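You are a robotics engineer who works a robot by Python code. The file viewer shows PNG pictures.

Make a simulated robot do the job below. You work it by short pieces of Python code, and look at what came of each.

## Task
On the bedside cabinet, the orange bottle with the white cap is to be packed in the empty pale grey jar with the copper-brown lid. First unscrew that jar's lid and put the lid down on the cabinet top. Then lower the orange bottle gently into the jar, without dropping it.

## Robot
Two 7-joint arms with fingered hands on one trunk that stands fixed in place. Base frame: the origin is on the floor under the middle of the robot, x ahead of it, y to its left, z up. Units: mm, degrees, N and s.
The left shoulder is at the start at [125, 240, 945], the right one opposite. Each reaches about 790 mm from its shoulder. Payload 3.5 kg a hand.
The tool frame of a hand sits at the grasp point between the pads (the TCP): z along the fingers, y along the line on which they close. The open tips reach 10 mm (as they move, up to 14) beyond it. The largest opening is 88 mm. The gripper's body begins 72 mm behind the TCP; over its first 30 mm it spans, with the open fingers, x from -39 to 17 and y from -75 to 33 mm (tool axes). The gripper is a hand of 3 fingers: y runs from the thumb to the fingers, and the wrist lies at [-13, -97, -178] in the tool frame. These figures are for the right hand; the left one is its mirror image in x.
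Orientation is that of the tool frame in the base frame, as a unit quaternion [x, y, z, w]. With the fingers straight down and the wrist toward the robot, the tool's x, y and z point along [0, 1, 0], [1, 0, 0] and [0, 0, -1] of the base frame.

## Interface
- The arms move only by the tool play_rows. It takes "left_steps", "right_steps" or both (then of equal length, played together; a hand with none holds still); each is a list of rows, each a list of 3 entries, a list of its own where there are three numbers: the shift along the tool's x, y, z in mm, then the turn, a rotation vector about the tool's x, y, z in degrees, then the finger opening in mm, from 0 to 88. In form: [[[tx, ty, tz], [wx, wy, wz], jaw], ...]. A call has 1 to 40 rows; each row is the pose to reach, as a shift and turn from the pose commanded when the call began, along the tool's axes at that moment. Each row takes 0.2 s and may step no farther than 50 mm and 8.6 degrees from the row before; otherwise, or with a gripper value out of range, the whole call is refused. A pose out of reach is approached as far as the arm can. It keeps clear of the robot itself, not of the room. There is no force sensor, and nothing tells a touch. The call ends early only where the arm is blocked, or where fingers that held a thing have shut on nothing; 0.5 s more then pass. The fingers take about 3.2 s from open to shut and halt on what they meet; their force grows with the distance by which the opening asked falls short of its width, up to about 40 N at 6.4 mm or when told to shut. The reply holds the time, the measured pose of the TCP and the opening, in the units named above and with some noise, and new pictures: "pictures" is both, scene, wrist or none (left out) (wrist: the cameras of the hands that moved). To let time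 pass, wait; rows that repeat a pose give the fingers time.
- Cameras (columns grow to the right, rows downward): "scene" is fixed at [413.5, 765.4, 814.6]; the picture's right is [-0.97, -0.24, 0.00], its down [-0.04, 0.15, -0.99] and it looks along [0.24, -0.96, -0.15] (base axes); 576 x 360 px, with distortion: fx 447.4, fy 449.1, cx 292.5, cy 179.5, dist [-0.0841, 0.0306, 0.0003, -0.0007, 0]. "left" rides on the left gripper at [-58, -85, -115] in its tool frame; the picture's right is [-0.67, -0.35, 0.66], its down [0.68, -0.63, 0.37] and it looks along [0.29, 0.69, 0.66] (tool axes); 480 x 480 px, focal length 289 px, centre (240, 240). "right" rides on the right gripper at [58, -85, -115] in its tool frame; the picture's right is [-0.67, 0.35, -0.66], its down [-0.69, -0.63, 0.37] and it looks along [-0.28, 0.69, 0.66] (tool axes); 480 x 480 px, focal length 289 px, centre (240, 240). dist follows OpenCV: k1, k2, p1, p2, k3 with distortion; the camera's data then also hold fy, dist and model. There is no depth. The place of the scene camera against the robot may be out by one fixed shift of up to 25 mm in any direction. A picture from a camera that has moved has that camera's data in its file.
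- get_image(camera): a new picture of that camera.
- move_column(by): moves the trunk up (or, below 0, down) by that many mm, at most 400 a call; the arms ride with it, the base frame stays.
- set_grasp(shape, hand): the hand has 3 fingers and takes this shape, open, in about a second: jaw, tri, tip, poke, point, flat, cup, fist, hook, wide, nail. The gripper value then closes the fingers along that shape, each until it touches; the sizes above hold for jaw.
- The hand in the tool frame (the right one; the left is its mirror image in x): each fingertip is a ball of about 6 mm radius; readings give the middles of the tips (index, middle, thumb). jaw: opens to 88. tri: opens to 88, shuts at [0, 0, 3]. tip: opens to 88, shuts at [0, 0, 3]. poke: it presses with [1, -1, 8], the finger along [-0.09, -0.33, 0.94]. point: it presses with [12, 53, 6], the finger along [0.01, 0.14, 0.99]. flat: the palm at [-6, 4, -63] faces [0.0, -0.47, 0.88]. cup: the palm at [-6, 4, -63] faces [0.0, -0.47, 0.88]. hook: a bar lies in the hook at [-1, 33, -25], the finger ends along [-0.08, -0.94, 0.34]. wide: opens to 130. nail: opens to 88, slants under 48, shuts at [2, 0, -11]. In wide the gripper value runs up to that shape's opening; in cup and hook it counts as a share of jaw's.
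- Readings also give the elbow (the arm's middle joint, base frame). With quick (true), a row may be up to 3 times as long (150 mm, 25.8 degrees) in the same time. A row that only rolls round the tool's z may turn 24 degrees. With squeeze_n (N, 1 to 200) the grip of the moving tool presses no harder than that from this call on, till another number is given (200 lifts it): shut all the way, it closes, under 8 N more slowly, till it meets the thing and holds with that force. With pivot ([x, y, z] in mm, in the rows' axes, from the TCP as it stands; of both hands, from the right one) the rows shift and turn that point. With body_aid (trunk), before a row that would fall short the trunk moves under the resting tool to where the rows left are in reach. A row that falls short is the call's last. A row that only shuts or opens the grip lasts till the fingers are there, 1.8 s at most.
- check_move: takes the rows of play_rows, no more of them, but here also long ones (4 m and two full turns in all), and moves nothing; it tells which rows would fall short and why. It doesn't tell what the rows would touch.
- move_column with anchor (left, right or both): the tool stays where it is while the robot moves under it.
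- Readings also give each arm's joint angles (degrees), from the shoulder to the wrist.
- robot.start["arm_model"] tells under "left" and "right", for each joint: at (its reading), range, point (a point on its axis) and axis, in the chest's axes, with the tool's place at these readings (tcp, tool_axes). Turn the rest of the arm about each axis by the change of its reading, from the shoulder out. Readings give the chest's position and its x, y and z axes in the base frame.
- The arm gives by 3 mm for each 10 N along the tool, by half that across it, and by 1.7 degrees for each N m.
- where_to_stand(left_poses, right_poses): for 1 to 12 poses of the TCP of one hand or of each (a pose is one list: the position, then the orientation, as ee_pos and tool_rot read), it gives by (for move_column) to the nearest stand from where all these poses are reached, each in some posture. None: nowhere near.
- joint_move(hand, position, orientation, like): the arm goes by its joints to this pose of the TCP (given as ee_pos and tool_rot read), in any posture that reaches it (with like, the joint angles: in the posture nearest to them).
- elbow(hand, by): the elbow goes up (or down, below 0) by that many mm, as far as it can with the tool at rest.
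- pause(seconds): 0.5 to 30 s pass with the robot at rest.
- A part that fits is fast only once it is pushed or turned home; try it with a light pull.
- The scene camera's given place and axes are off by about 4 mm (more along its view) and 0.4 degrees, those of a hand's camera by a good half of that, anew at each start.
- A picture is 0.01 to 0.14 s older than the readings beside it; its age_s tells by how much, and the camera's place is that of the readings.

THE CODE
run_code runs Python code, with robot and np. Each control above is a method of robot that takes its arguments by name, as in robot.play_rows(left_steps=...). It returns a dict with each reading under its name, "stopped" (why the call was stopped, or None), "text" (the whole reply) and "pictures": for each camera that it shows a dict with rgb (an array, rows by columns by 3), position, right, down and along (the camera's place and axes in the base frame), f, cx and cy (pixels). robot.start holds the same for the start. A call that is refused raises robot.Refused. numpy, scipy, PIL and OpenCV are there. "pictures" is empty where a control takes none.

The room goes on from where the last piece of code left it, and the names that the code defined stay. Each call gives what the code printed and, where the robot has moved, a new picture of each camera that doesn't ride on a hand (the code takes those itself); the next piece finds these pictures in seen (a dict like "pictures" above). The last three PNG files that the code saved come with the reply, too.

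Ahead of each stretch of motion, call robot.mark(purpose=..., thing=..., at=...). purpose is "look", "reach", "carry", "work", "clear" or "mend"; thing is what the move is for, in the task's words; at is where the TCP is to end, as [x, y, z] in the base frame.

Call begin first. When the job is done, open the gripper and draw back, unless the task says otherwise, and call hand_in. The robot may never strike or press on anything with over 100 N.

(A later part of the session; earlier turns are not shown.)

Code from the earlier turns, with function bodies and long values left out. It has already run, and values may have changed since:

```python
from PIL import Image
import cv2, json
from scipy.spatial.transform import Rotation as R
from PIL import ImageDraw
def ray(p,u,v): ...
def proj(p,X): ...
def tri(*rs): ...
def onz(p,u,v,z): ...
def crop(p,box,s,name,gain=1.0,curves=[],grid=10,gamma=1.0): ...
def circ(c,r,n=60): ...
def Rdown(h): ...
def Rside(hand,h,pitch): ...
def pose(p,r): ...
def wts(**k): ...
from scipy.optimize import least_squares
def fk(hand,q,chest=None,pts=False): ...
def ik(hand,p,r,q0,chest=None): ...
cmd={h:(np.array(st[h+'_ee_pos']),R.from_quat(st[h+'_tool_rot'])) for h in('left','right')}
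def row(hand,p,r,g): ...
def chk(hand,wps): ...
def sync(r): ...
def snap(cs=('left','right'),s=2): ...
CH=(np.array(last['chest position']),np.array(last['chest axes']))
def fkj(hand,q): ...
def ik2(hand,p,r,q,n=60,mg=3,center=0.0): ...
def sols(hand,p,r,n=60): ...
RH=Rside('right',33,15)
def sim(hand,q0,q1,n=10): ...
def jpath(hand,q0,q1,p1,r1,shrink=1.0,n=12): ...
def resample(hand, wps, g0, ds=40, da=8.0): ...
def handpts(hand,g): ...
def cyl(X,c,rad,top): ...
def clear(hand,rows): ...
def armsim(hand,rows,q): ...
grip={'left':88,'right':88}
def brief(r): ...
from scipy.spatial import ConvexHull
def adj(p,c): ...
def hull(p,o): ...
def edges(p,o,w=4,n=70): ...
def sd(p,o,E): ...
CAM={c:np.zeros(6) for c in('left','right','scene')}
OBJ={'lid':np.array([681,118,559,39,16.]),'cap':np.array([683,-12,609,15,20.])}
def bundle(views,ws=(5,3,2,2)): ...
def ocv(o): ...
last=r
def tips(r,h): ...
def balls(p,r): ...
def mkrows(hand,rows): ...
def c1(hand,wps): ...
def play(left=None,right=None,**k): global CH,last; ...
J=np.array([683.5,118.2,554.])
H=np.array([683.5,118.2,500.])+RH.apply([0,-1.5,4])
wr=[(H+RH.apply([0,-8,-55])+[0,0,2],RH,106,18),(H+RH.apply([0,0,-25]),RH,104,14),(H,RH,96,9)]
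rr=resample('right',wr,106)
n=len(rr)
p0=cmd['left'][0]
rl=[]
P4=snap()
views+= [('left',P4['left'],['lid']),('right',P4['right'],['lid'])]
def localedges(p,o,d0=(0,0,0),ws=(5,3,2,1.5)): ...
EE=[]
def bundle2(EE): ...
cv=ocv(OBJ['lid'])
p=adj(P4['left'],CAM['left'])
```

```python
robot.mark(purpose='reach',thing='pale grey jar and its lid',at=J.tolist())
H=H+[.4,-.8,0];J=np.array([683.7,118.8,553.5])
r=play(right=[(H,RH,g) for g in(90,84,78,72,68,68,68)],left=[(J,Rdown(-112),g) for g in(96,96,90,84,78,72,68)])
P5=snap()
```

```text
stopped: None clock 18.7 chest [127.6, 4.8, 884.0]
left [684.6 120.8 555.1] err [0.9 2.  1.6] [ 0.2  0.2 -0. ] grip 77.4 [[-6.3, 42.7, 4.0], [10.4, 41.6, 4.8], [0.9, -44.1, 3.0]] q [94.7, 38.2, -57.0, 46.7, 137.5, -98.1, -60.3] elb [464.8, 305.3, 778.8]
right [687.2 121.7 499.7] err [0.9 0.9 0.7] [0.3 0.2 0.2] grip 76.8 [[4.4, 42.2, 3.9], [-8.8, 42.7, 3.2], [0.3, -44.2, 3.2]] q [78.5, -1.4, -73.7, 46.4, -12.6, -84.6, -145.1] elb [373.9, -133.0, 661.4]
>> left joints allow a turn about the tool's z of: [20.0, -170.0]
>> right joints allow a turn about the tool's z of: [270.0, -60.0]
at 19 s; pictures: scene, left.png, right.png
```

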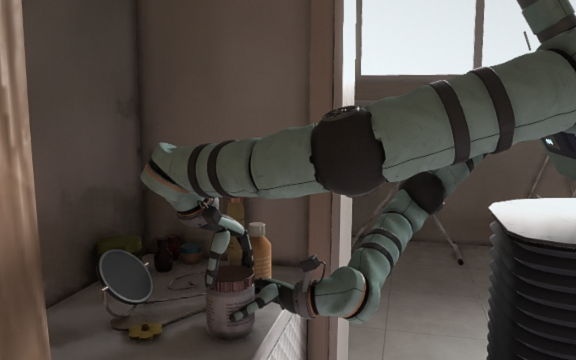

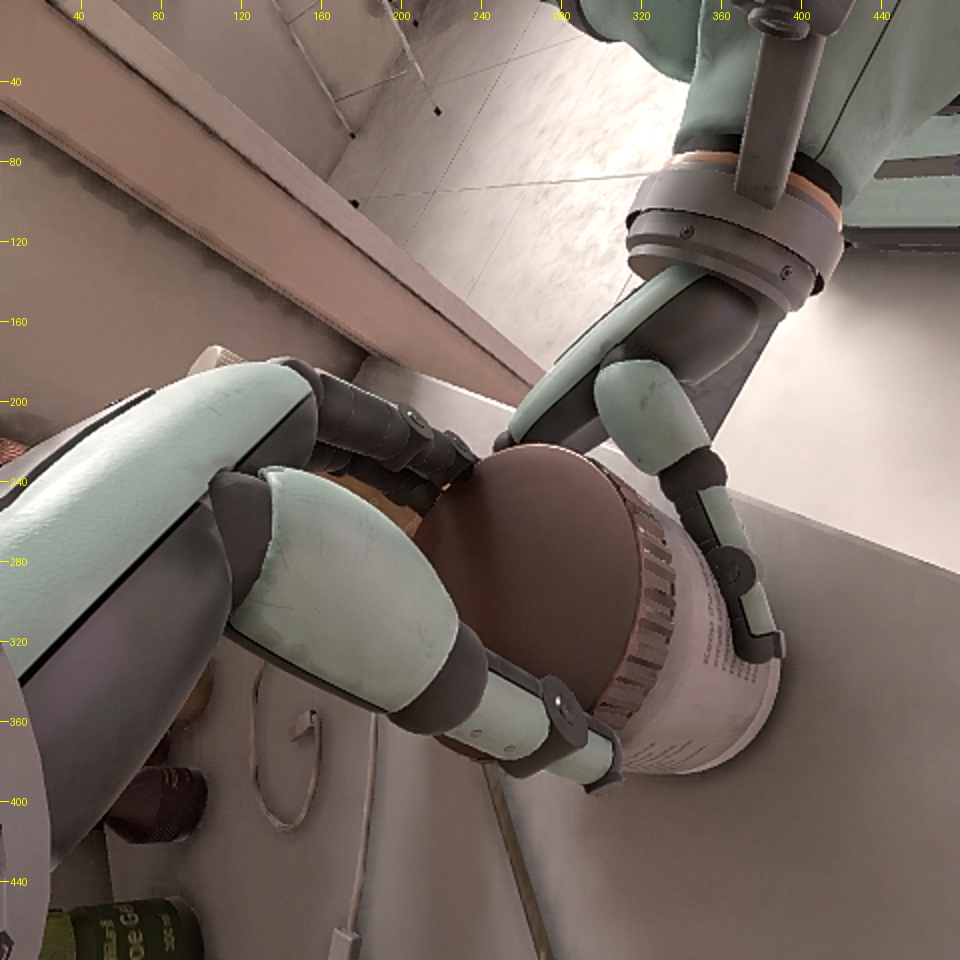

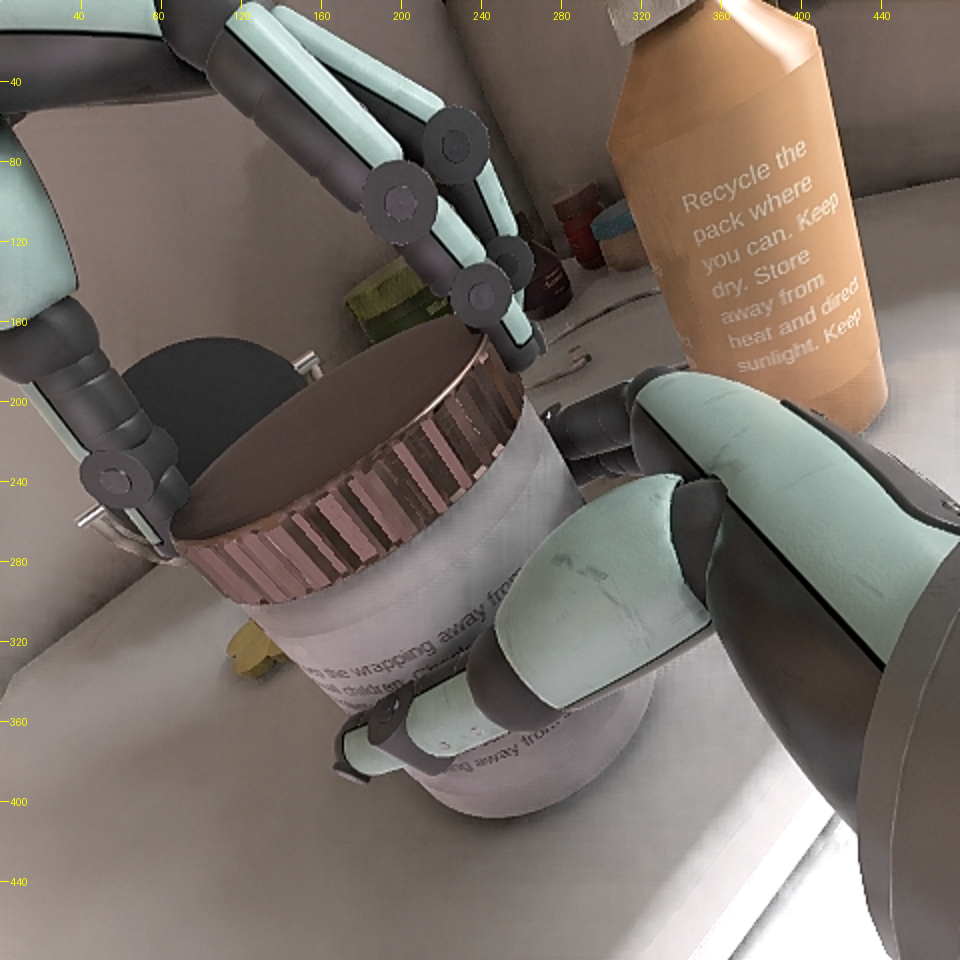

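```python
e,o=localedges(adj(P5['right'],CAM['right']),OBJ['lid'],(0,1.5,0));print(o.round(1))
C=np.array([684.0,120.5,554.])
full=[(C+[0,0,(h+112)/100],Rdown(h),68) for h in [-109,-104,-97,-88,-77,-64,-50]+list(range(-35,101,15))]
print(c1('left',full))
robot.mark(purpose='work',thing='copper-brown lid',at=C.tolist())
r=play(left=full[:7])
P6=snap()
```

```text
[686.  119.4 557.7  39.6  16.7]
every row is in reach
stopped: stopped in row 7 (left hand): the held thing left the tool; the commanded pose is now the measured one clock 21.7 chest [127.5, 5.0, 884.2]
left [684.8 120.5 555.4] err [0.8 0.  0.8] [-0.4 -0.   0.1] grip 76.6 [[-4.9, 39.5, 3.0], [8.8, 40.1, 3.6], [3.8, -51.5, -0.8]] q [89.4, 57.0, -67.3, 87.3, 88.5, -49.4, 14.0] elb [428.5, 395.0, 796.2]
right [687.6 121.5 499.8] err [1.3 0.7 0.8] [ 0.3 -0.1 -0.1] grip 76.7 [[6.5, 39.7, 4.3], [-8.7, 42.1, 4.1], [-1.2, -44.7, 3.3]] q [78.5, -1.9, -73.5, 45.7, -12.7, -84.8, -144.7] elb [376.4, -131.8, 661.1]
>> left joints allow a turn about the tool's z of: [80.0, -110.0]
>> stopped in row 7 (left hand): the held thing left the tool; the commanded pose is now the measured one
at 22 s; pictures: scene, left.png, right.png
```

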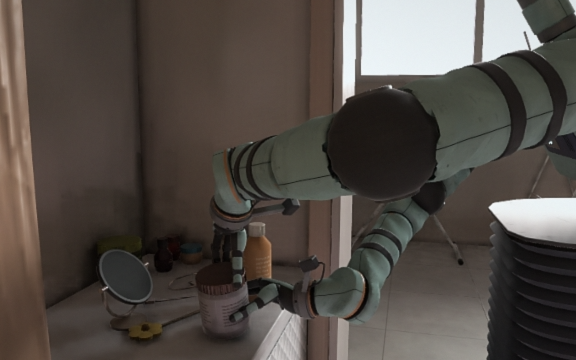

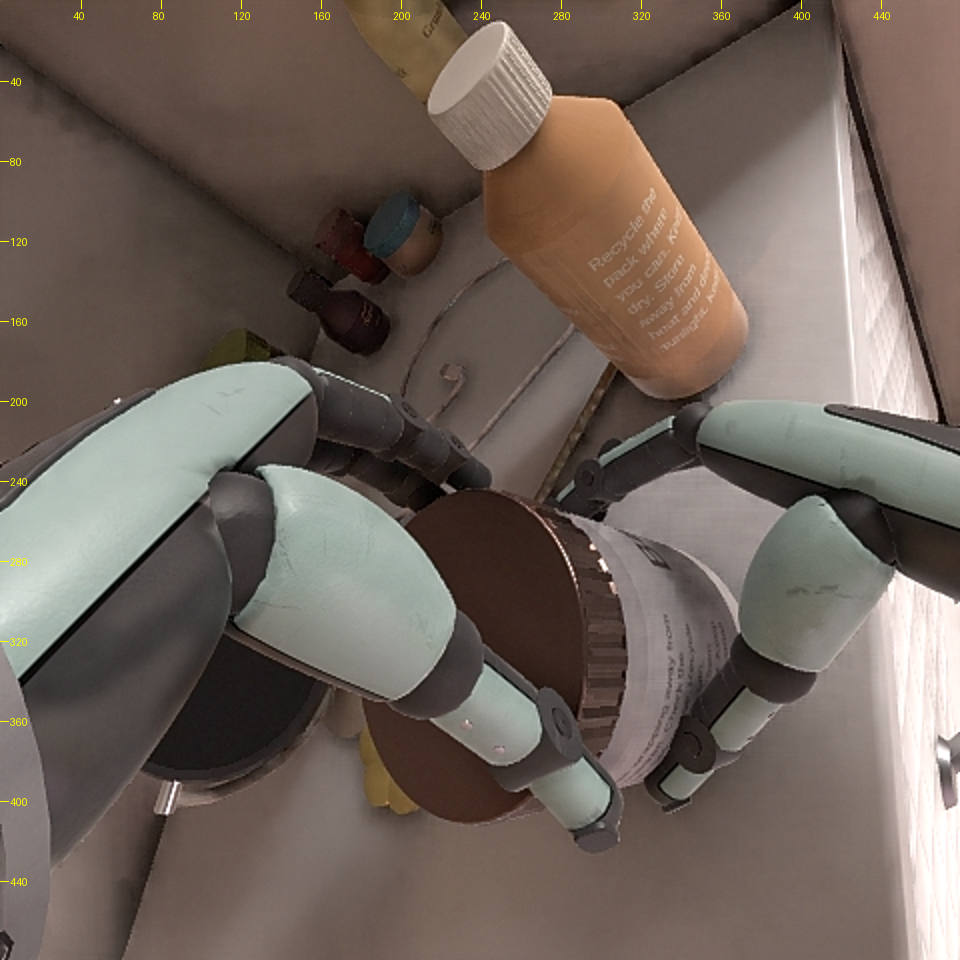

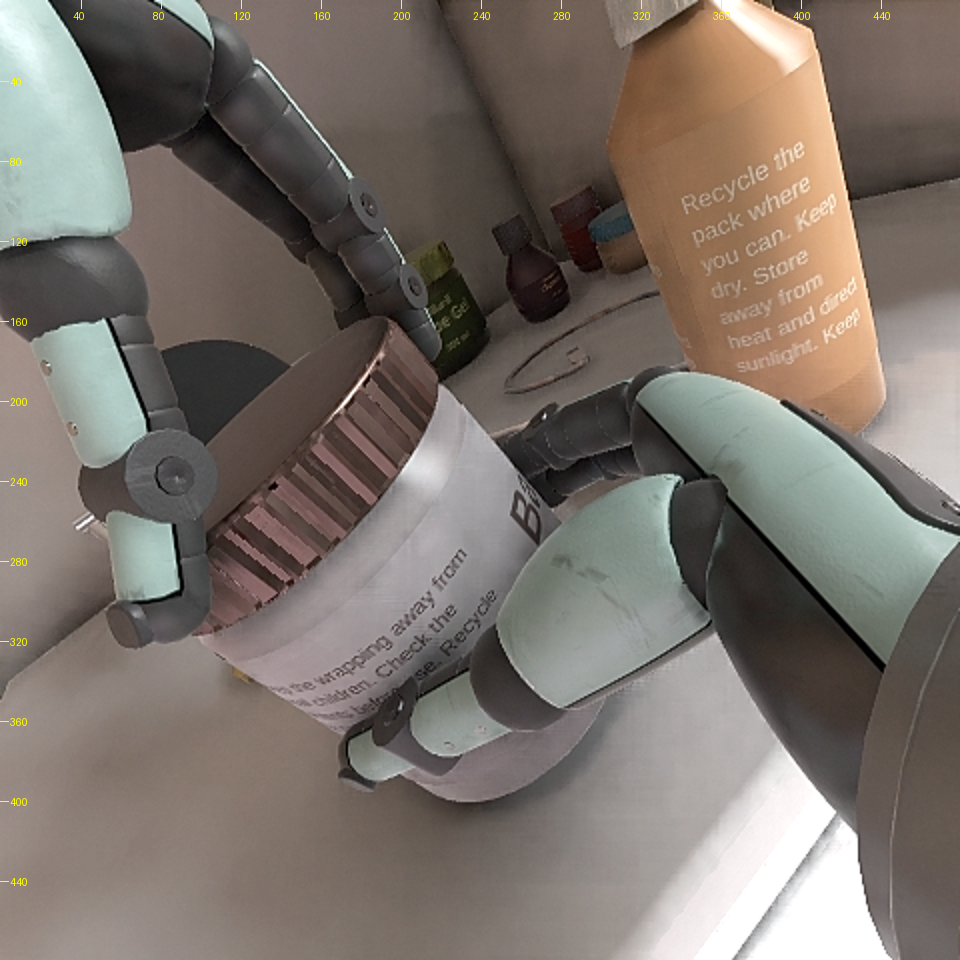

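```python
cmd['left']=(np.array(last['left_ee_pos']),R.from_quat(last['left_tool_rot']))
def hd(r):
    y=r.apply([0,1,0]);return np.degrees(np.arctan2(y[1],y[0]))
print(hd(cmd['left'][1]))
pr=adj(P6['right'],CAM['right']);pl=adj(P6['left'],CAM['left']);psn=adj(seen['scene'],CAM['scene'])
def fitpts(obs,o):
    s=least_squares(lambda x:np.concatenate([sd(p,np.r_[x,o[3:]],np.array(e,float)) for p,e in obs]),o[:3]);return np.r_[s.x,o[3:]],s.fun.round(1)
o,res=fitpts([(pr,[(187,158.5),(150,180),(110,214),(219,193),(200,233),(150,287),(103,317)]),(pl,[(238,244.5),(205,257),(181,355),(200,395),(235,411),(313,330),(305,372)])],OBJ['lid']+[12,10,0,0,0]);print(o.round(1),res)
cv=ocv(o)+[circ([*o[:2],461],38)]
crop(pr,(20,100,340,440),3,'a.png',1.2,cv+balls(pr,last),grid=20,gamma=.8)
crop(pl,(160,160,480,440),3,'b.png',1.2,cv+balls(pl,last),grid=20,gamma=.8)
crop(psn,(180,220,330,350),7,'c.png',1.4,cv,gamma=.8)
print(RH.inv().apply(np.r_[o[:2],500]-last['right_ee_pos']))
```

```text
-49.906036013625894
[692.1 134.3 564.4  39.6  16.7] [ 6.4  2.2 -4.5 -0.2 -5.9  2.3  7.7 -0.7  4.9 -3.2 -3.5  1.4 -4.   0.3]
[ 2.98661436 -8.30157939 10.37345587]
at 22 s; pictures: a.png, b.png, c.png
```

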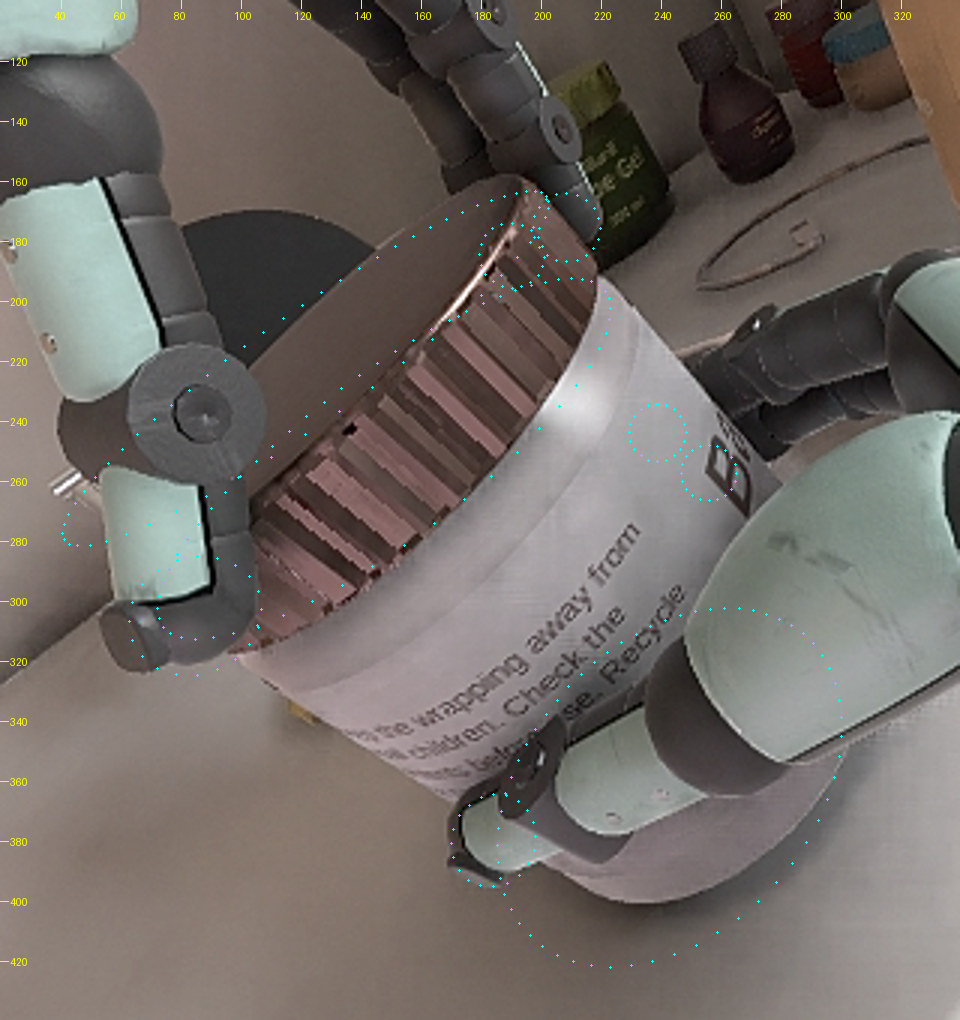

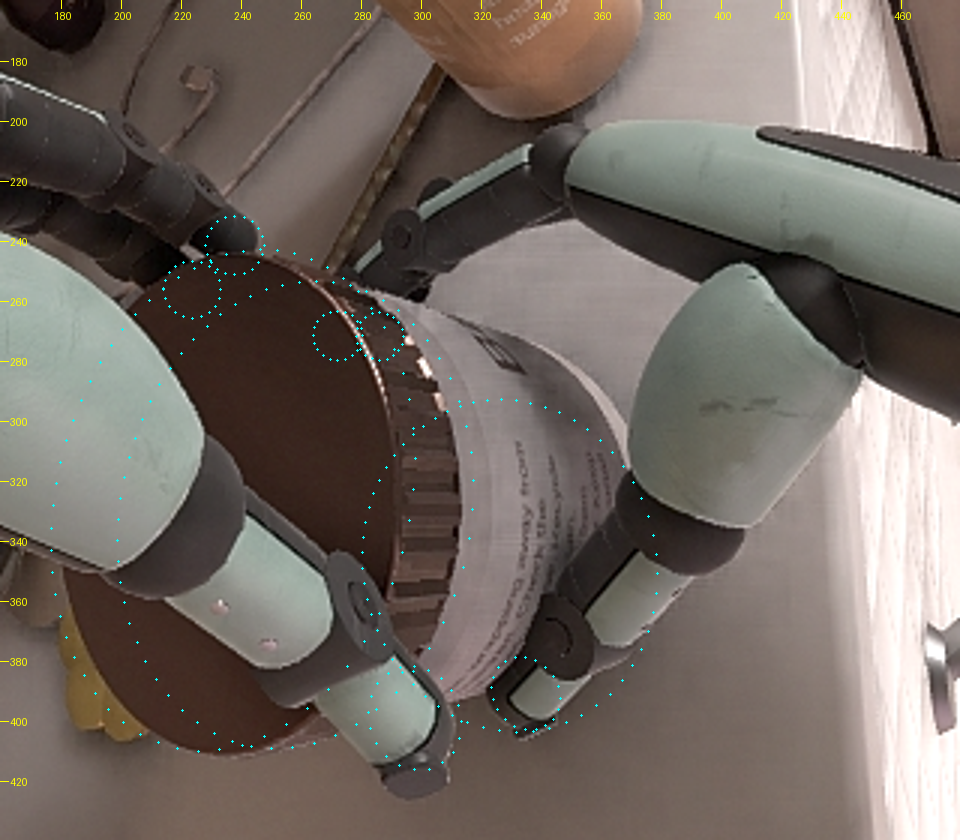

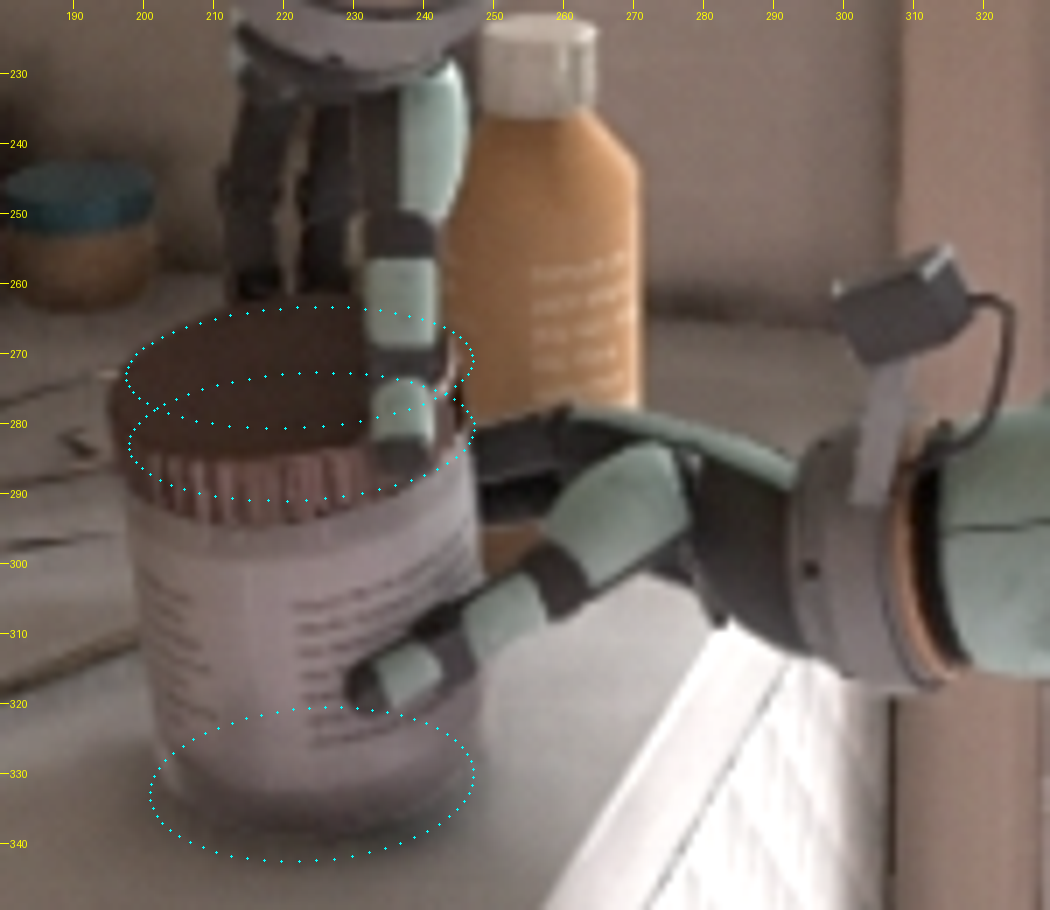

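```python
def tcyl(x,rad,z0,z1):
    Rt=R.from_rotvec(np.radians([x[3],x[4],0]));return [x[:3]+Rt.apply(circ([0,0,z],rad,72)) for z in(z0,z1)]
def sdt(p,x,E):
    uv=proj(p,np.vstack(tcyl(x,39.7,0,-16.7)));hl=ConvexHull(uv);return (np.array(E,float)@hl.equations[:,:2].T+hl.equations[:,2]).max(1)
obs=[(pr,[(187,158.5),(150,178.5),(110,212),(219,193),(200,237),(150,287),(103,317)]),(pl,[(238,244.5),(205,257),(181,355),(200,395),(235,411),(313,330),(305,372)])]
s=least_squares(lambda x:np.concatenate([sdt(p,x,e) for p,e in obs]),np.r_[o[:3],0,0]);x=s.x;print(x.round(1),s.fun.round(1))
cv=tcyl(x,39.7,0,-16.7)+tcyl(x,38,-97,-97);print(cv[-1].mean(0),cv[-1][:,2].min())
g=robot.get_image(camera='right');print(g['text'])
crop(adj(g['pictures']['right'],CAM['right']),(20,100,340,440),3,'a.png',1.2,cv,grid=20,gamma=.8)
crop(psn,(180,220,330,350),7,'c.png',1.4,cv,gamma=.8)
print(tips(last,'left').round(1),tips(last,'right').round(1))
```

```text
[694.2 135.6 563.2  -7.3   0.5] [-0.3  0.1  0.2  1.   0.7 -1.2  0.5 -1.2  1.4 -0.3 -0.1 -0.  -1.2  1.3]
[693.29168515 123.30030457 466.96912714] 462.1251464077984
taken
[[706.5  87.1 552.6]
 [717.4  95.5 552. ]
 [654.5 162.3 555.9]] [[714.   91.3 504.8]
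 [711.9  87.1 490.2]
 [665.8 160.6 498. ]]
at 22 s; pictures: a.png, c.png
```

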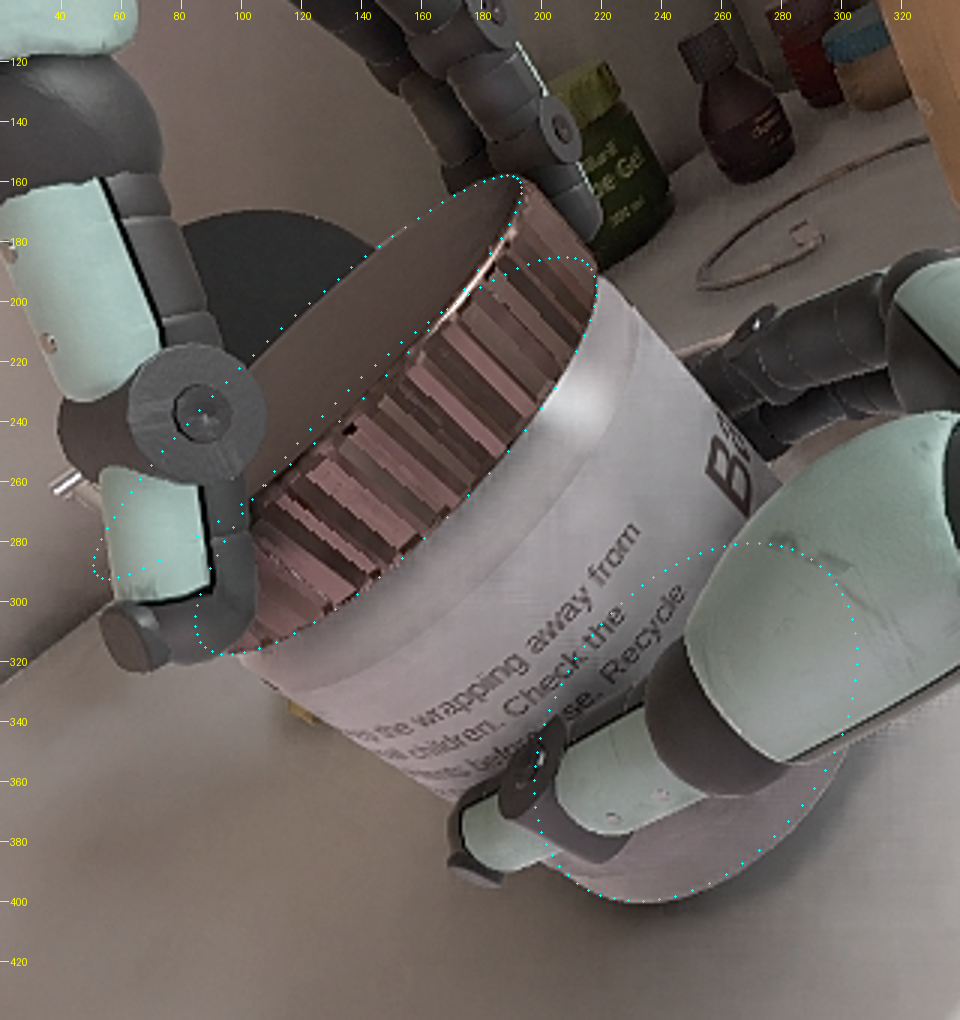

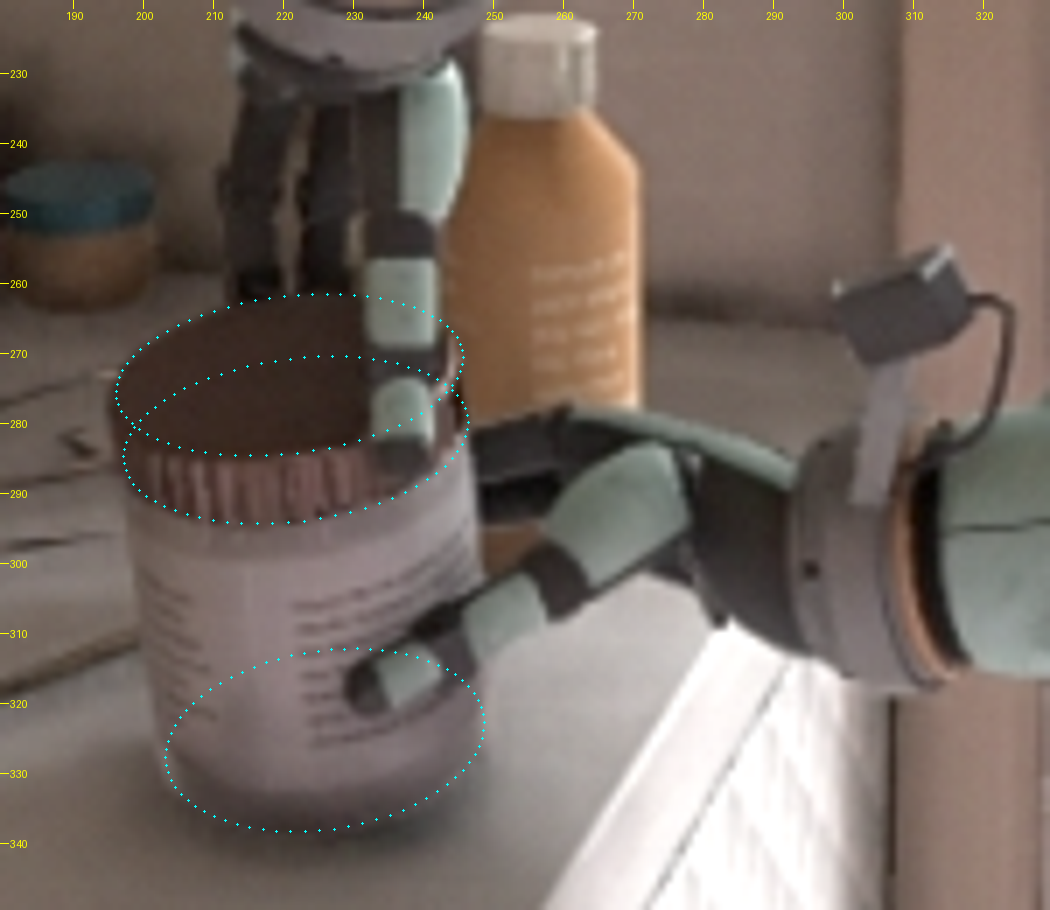

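```python
robot.mark(purpose='mend',thing='pale grey jar',at=[692,126,556])
p0,r0=cmd['left'];p1=np.array([692,127,556.])
us=[.2,.5,.8,1,1,1]
r=play(left=[(p0+(p1-p0)*u,Rdown(-50),g) for u,g in zip(us,(82,88,94,100,100,100))],right=[(H,RH,g) for g in(68,68,75,79,85,94)])
P7=snap()
pr=adj(P7['right'],CAM['right']);pl=adj(P7['left'],CAM['left'])
for p in(pr,pl):
    e,o=localedges(p,np.r_[693,123,OBJ['lid'][2:]],ws=(8,5,3,2,1.5));print(len(e),o.round(1))
```

```text
stopped: None clock 24.1 chest [127.7, 5.0, 884.3]
left [691.  127.6 558.5] err [-1.   0.6  2.5] [ 0.1 -0.1  0.1] grip 100.6 [[-5.1, 54.4, -1.4], [10.4, 56.7, -0.2], [-0.1, -56.4, -2.4]] q [89.7, 57.0, -67.0, 85.6, 90.7, -50.1, 11.7] elb [426.7, 395.7, 798.8]
right [687.7 121.5 499.9] err [1.4 0.7 0.9] [ 0.1  0.1 -0.3] grip 94.0 [[6.3, 51.9, 0.8], [-9.5, 52.6, 2.6], [-0.5, -52.3, 0.4]] q [78.5, -1.8, -73.5, 45.9, -12.6, -84.8, -145.0] elb [373.3, -131.0, 661.4]
>> left joints allow a turn about the tool's z of: [70.0, -110.0]
>> right joints allow a turn about the tool's z of: [270.0, -70.0]
63 [693.3 125.9 559.   39.6  16.7]
49 [694.9 127.6 559.7  39.6  16.7]
at 24 s; pictures: scene, left.png, right.png
```

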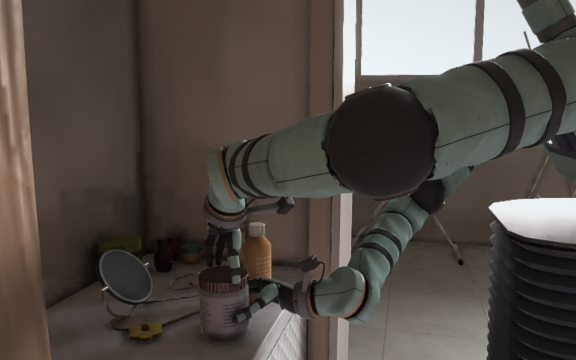

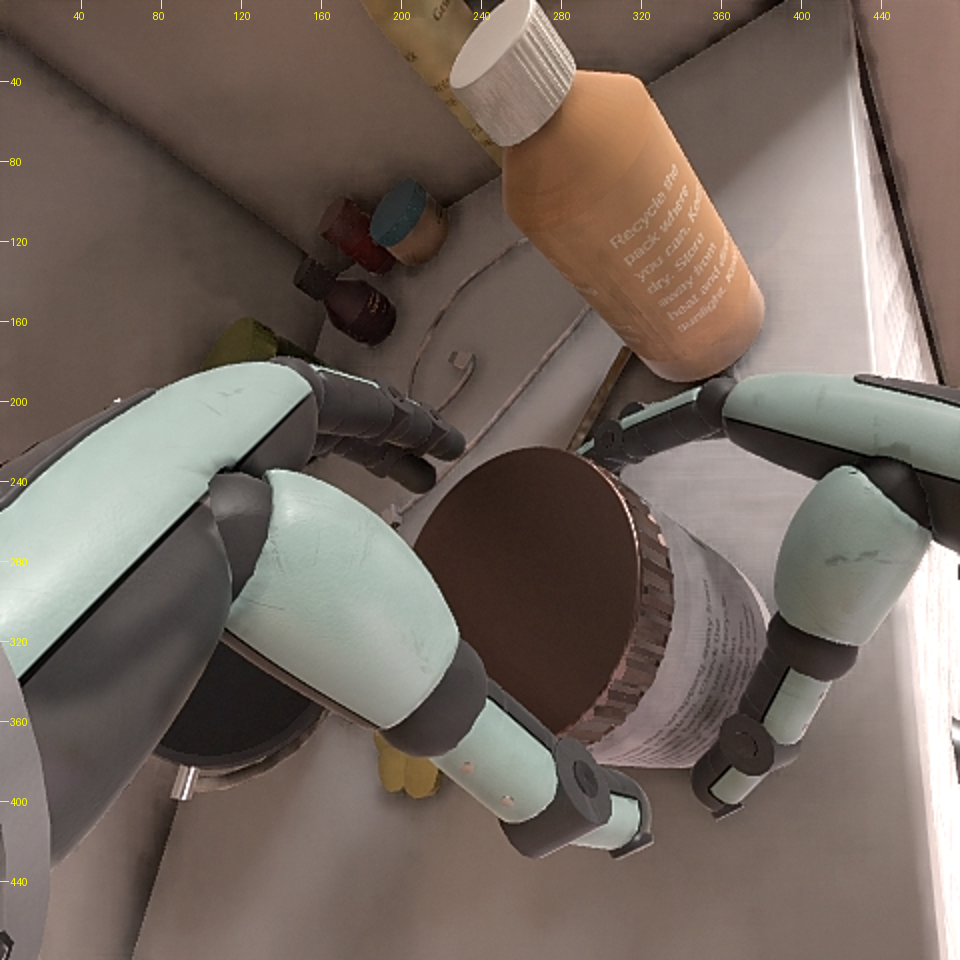

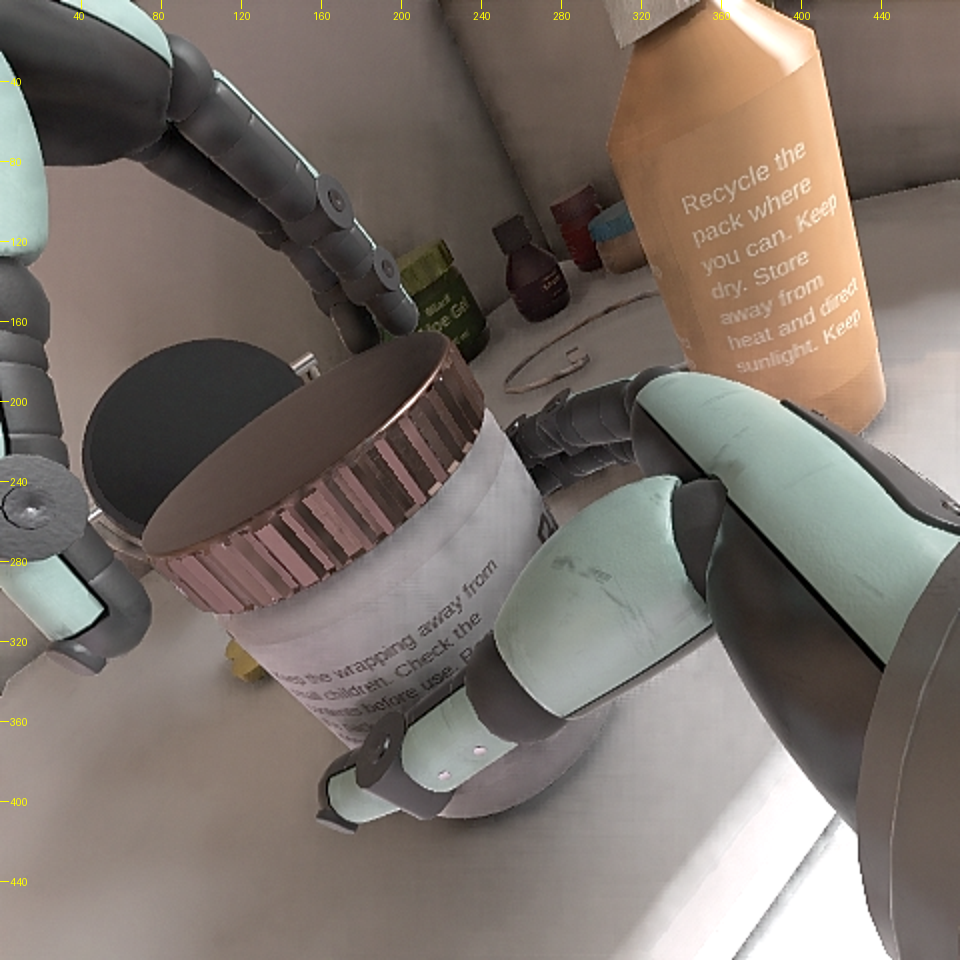

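```python
def unwrap(p,c,rad=39.6,t0=110,t1=250,z0=505,z1=570,s=8):
    th=np.radians(np.arange(t0,t1,1/7));zz=np.arange(z1,z0,-1/s);T,Z=np.meshgrid(th,zz)
    X=np.stack([c[0]+rad*np.cos(T),c[1]+rad*np.sin(T),Z],-1).reshape(-1,3);uv=proj(p,X).reshape(*T.shape,2).astype(np.float32)
    a=cv2.remap(p['rgb'],uv[...,0],uv[...,1],cv2.INTER_CUBIC);im=Image.fromarray(np.clip(a*1.4,0,255).astype(np.uint8));d=ImageDraw.Draw(im)
    for z in range(z0,z1,5):d.line([(0,(z1-z)*s),(12,(z1-z)*s)],fill='yellow');d.text((14,(z1-z)*s-5),str(z),fill='yellow');d.line([(485,(z1-z)*s),(495,(z1-z)*s)],fill='yellow')
    for t in range(t0,t1,10):d.text(((t-t0)*7,0),'|'+str(t),fill='yellow')
    return np.array(im)
p4=adj(P4['right'],CAM['right']);e,o4=localedges(p4,OBJ['lid']);e,o7=localedges(pr,np.r_[693.5,126,OBJ['lid'][2:]]);print(o4,o7)
Image.fromarray(np.vstack([unwrap(p4,o4),unwrap(pr,o7)])).save('a.png')
# right hand seen in its own y-z plane
Rm=R.from_quat(last['right_tool_rot']);t=np.array(last['right_ee_pos'])
Y,Z=np.meshgrid(np.arange(-90,90,.2),np.arange(40,-120,-.2))
X=t+Rm.apply(np.stack([3+0*Y,Y,Z],-1).reshape(-1,3));uv=proj(pl,X).reshape(*Y.shape,2).astype(np.float32)
im=Image.fromarray(cv2.remap(pl['rgb'],uv[...,0],uv[...,1],cv2.INTER_CUBIC));d=ImageDraw.Draw(im)
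for zc,col in((-4,'red'),(-14,'cyan')):d.ellipse([(90+2-39.7)*5,(40-zc-39.7)*5,(90+2+39.7)*5,(40-zc+39.7)*5],outline=col)
for z in range(-110,40,10):d.text((0,(40-z)*5-5),'- '+str(z),fill='yellow')
for y in range(-80,90,10):d.text(((90+y)*5,0),'|'+str(y),fill='yellow')
im.save('b.png')
print(robot.check_move(left_steps=[[[0,0,0],[0,0,0],100]],right_steps=[[[0,0,0],[0,0,0],94]]));print(tips(last,'left'),tips(last,'right'))
```

```text
[683.37658722 119.37483078 558.02259925  39.62105256  16.71058856] [693.1667048  126.0129548  559.00252375  39.62105256  16.71058856]
{'stopped': None, 'text': 'every row is in reach\nleft fingertips at the last pose, as now bent (base frame): [[723.0, 81.0, 557.0], [735.0, 90.0, 556.0], [656.0, 170.0, 558.0]]\nright fingertips at the last pose, as now bent (base frame): [[718.0, 79.0, 505.0], [716.0, 76.0, 491.0], [659.0, 166.0, 500.0]]', 'every row is in reach': '', 'left fingertips at the last pose, as now bent (base frame)': [[723.0, 81.0, 557.0], [735.0, 90.0, 556.0], [656.0, 170.0, 558.0]], 'right fingertips at the last pose, as now bent (base frame)': [[718.0, 79.0, 505.0], [716.0, 76.0, 491.0], [659.0, 166.0, 500.0]], 'pictures': {}}
[[722.1632209   82.71753221 559.82202423]
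 [735.49770016  90.95277114 558.65905269]
 [654.56745396 170.65012748 560.96700488]] [[717.76749693  79.11654554 505.69037275]
 [716.14441251  77.27390204 489.96331766]
 [659.6628813  165.65167325 499.40027622]]
at 24 s; pictures: scene, a.png, b.png
```

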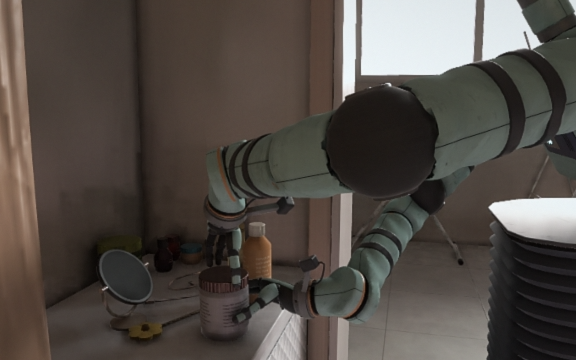

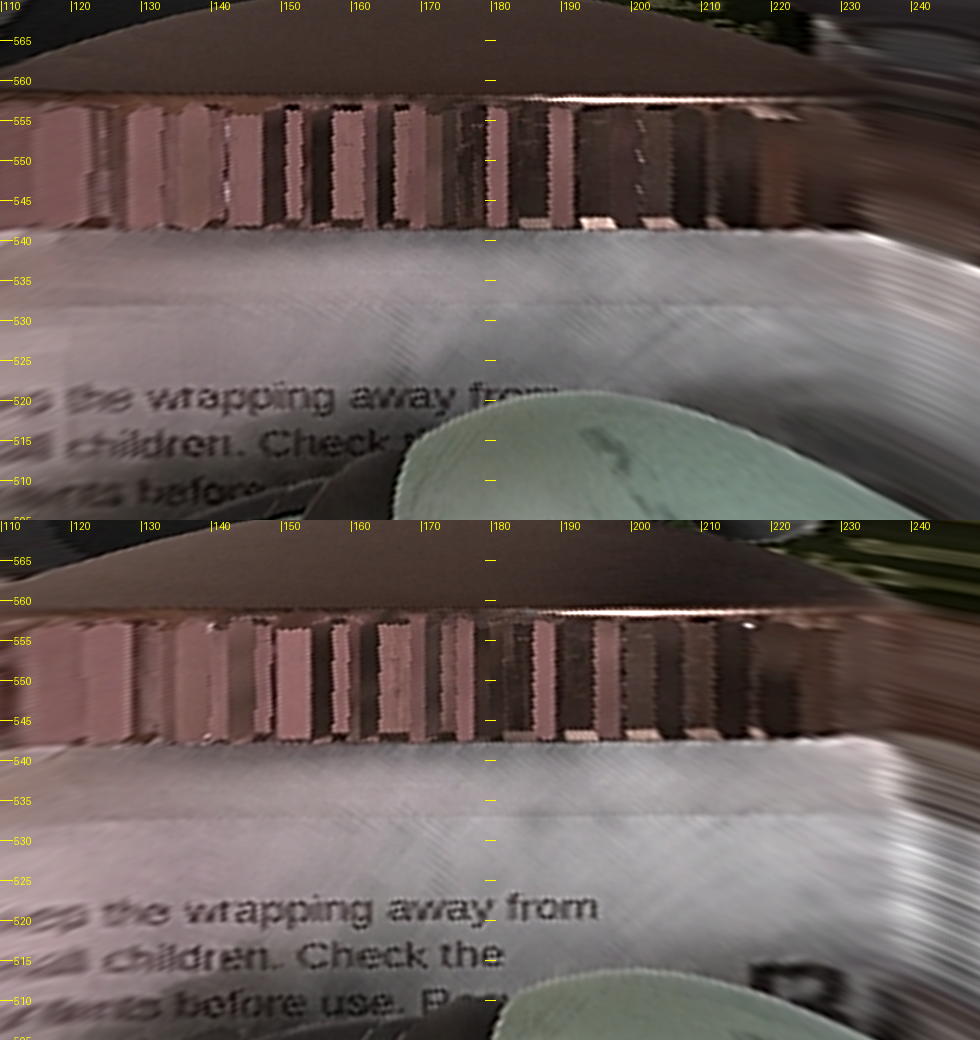

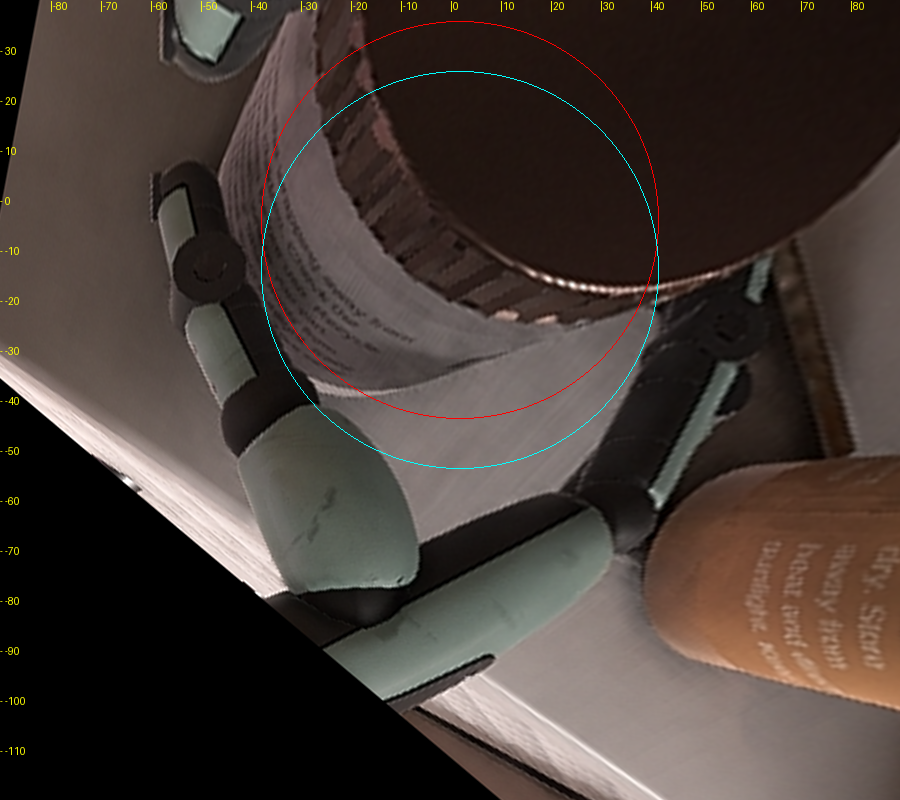

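```python
JC=np.array([694.,126.7])
RH2=Rside('right',36,10)*R.from_rotvec([0,0,np.radians(-3)])
print(RH2.apply([0,44,0]))
H2=np.r_[JC,508]+RH2.apply([0,-2.5,7])-[.9,.7,.7]
rr=resample('right',[(H2,RH2,96,4)],94,da=2);n=len(rr);print(n,c1('right',rr))
n=6;pr0,rr0=cmd['right'];pl0=cmd['left'][0];J=np.r_[JC,553.5]-Rdown(10).apply([1.2,-.5,0])
rr=[];rl=[]
for s in np.linspace(0,1,n+1)[1:]:
    u=s*s*(3-2*s)
    rr.append((pr0+(H2-pr0)*u,rr0*R.from_rotvec((rr0.inv()*RH2).as_rotvec()*u),97))
n=8;rr+=[rr[-1]]*2
for s in np.linspace(0,1,n+1)[1:]: rl.append((pl0+(J-pl0)*s,Rdown(-50+60*s),100 if s<.6 else 96))
print(c1('left',rl),c1('right',rr))
if c1('right',rr).startswith('every'):
    robot.mark(purpose='mend',thing='pale grey jar and its lid',at=J.tolist())
    r=play(left=rl,right=rr)
    P8=snap()
    for c in('right','left'):
        e,o=localedges(adj(P8[c],CAM[c]),np.r_[JC,OBJ['lid'][2:]],ws=(8,5,3,2,1.5));print(len(e),o.round(1))
```

```text
[ 26.15061216 -35.31292366   2.26779764]
5 every row is in reach
every row is in reach every row is in reach
stopped: None clock 26.1 chest [127.8, 4.9, 884.0]
left [693.4 127.2 554.8] err [-1.3  1.6  1.3] [-0.  -0.4  0.1] grip 94.5 [[-5.2, 54.2, -0.6], [10.4, 53.9, 1.3], [-0.8, -55.6, -1.0]] q [88.9, 48.3, -65.8, 93.4, 60.6, -90.8, 107.2] elb [444.0, 361.0, 773.9]
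right [696.2 132.  506.6] err [-1.  -0.1  0.6] [ 0.   0.1 -0.2] grip 95.8 [[5.0, 53.8, -0.1], [-8.7, 54.3, 1.1], [0.0, -55.1, -0.7]] q [83.6, -4.0, -84.9, 37.2, -10.9, -82.1, -135.4] elb [378.9, -111.8, 675.1]
>> left joints allow a turn about the tool's z of: [130.0, -60.0]
>> right joints allow a turn about the tool's z of: [210.0, -10.0]
59 [694.8 125.3 558.9  39.6  16.7]
53 [696.8 126.5 557.7  39.6  16.7]
at 26 s; pictures: scene, left.png, right.png
```

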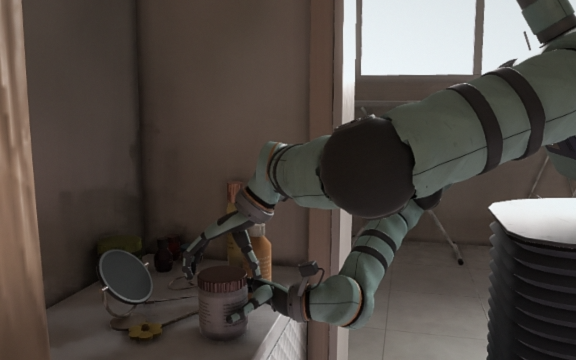

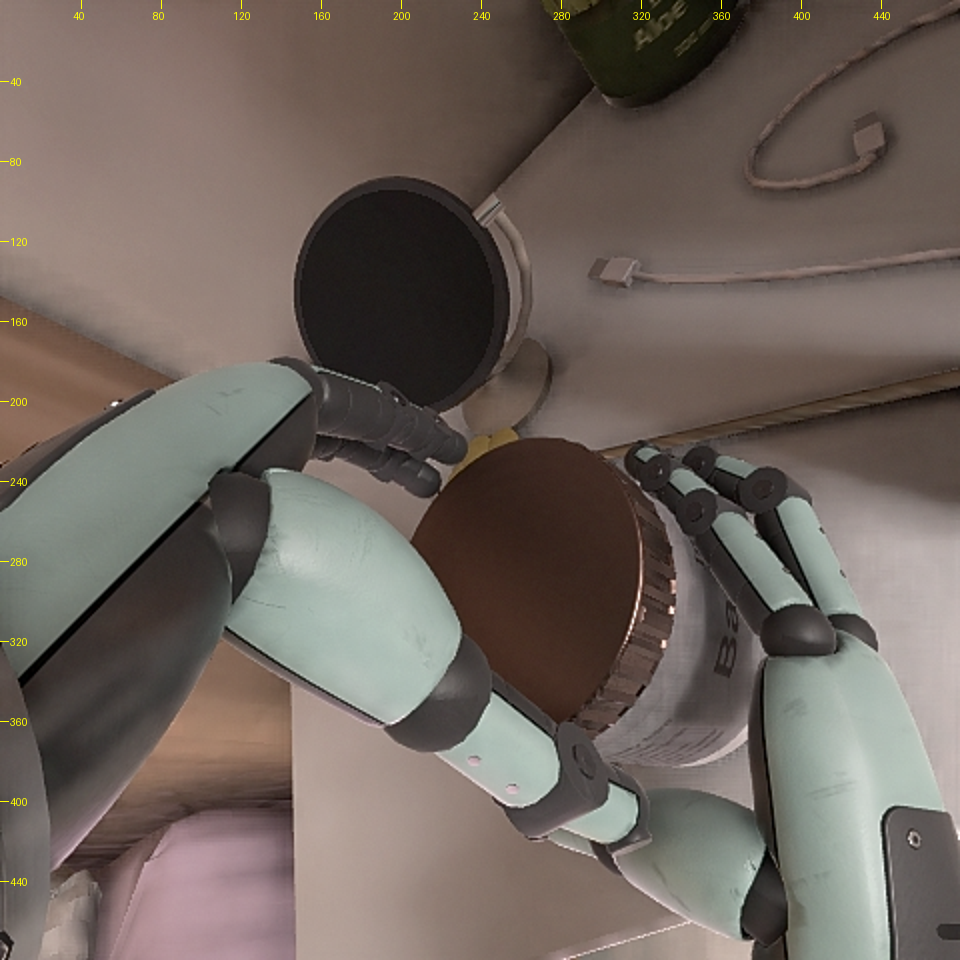

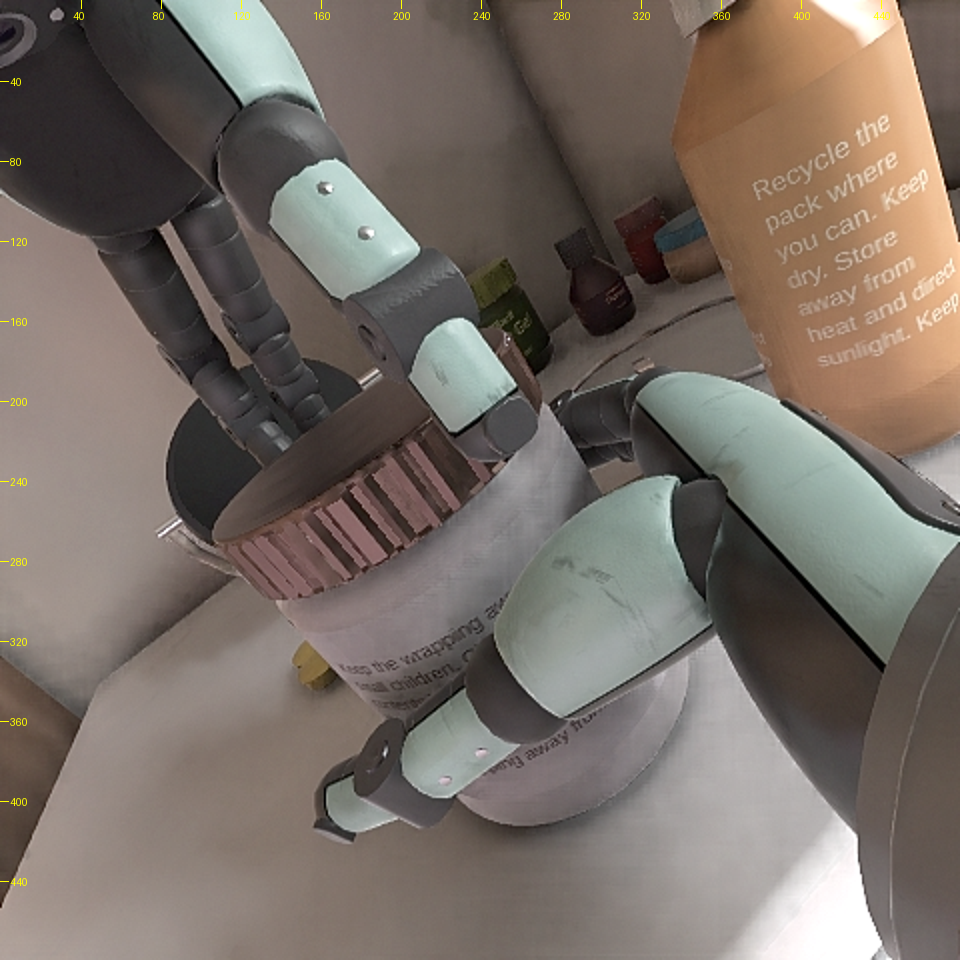

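```python
r=play(right=[(H2,RH2,0)],squeeze_n=200)
def meas(c0,show=False):
    Q=snap() if show else {c:robot.get_image(camera=c)['pictures'][c] for c in('left','right')};os={}
    for c in('right','left'):
        e,o=localedges(adj(Q[c],CAM[c]),np.r_[c0,OBJ['lid'][3:]],ws=(8,5,3,2,1.5));os[c]=o
        print(' lid by',c,len(e),o[:3].round(1),'in left tool',R.from_quat(last['left_tool_rot']).inv().apply(o[:3]-last['left_ee_pos']).round(1))
    return Q,os
P9,o9=meas([695,126,558.7],True)
```

```text
stopped: None clock 28.2 chest [127.8, 4.9, 884.0]
left [693.5 127.2 554.8] err [-1.2  1.6  1.3] [ 0.  -0.3  0.1] grip 96.4 [[-5.2, 54.2, -0.6], [10.4, 53.9, 1.3], [-0.3, -53.6, -1.1]] q [88.9, 48.3, -65.8, 93.3, 60.5, -90.7, 107.0] elb [444.0, 361.0, 773.9]
right [696.2 132.  506.6] err [-1.  -0.1  0.6] [ 0.2 -0.  -0.1] grip 72.6 [[5.3, 38.9, 3.8], [-8.4, 38.8, 3.0], [0.3, -45.5, 1.8]] q [83.6, -4.0, -84.9, 37.2, -10.9, -82.1, -135.3] elb [378.9, -111.8, 675.1]
>> right joints allow a turn about the tool's z of: [210.0, -10.0]
 lid by right 31 [694.5 125.  558.9] in left tool [-2.3  0.6 -4.1]
 lid by left 14 [696.7 127.1 559.3] in left tool [-0.6  3.2 -4.5]
at 28 s; pictures: scene, left.png, right.png
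```

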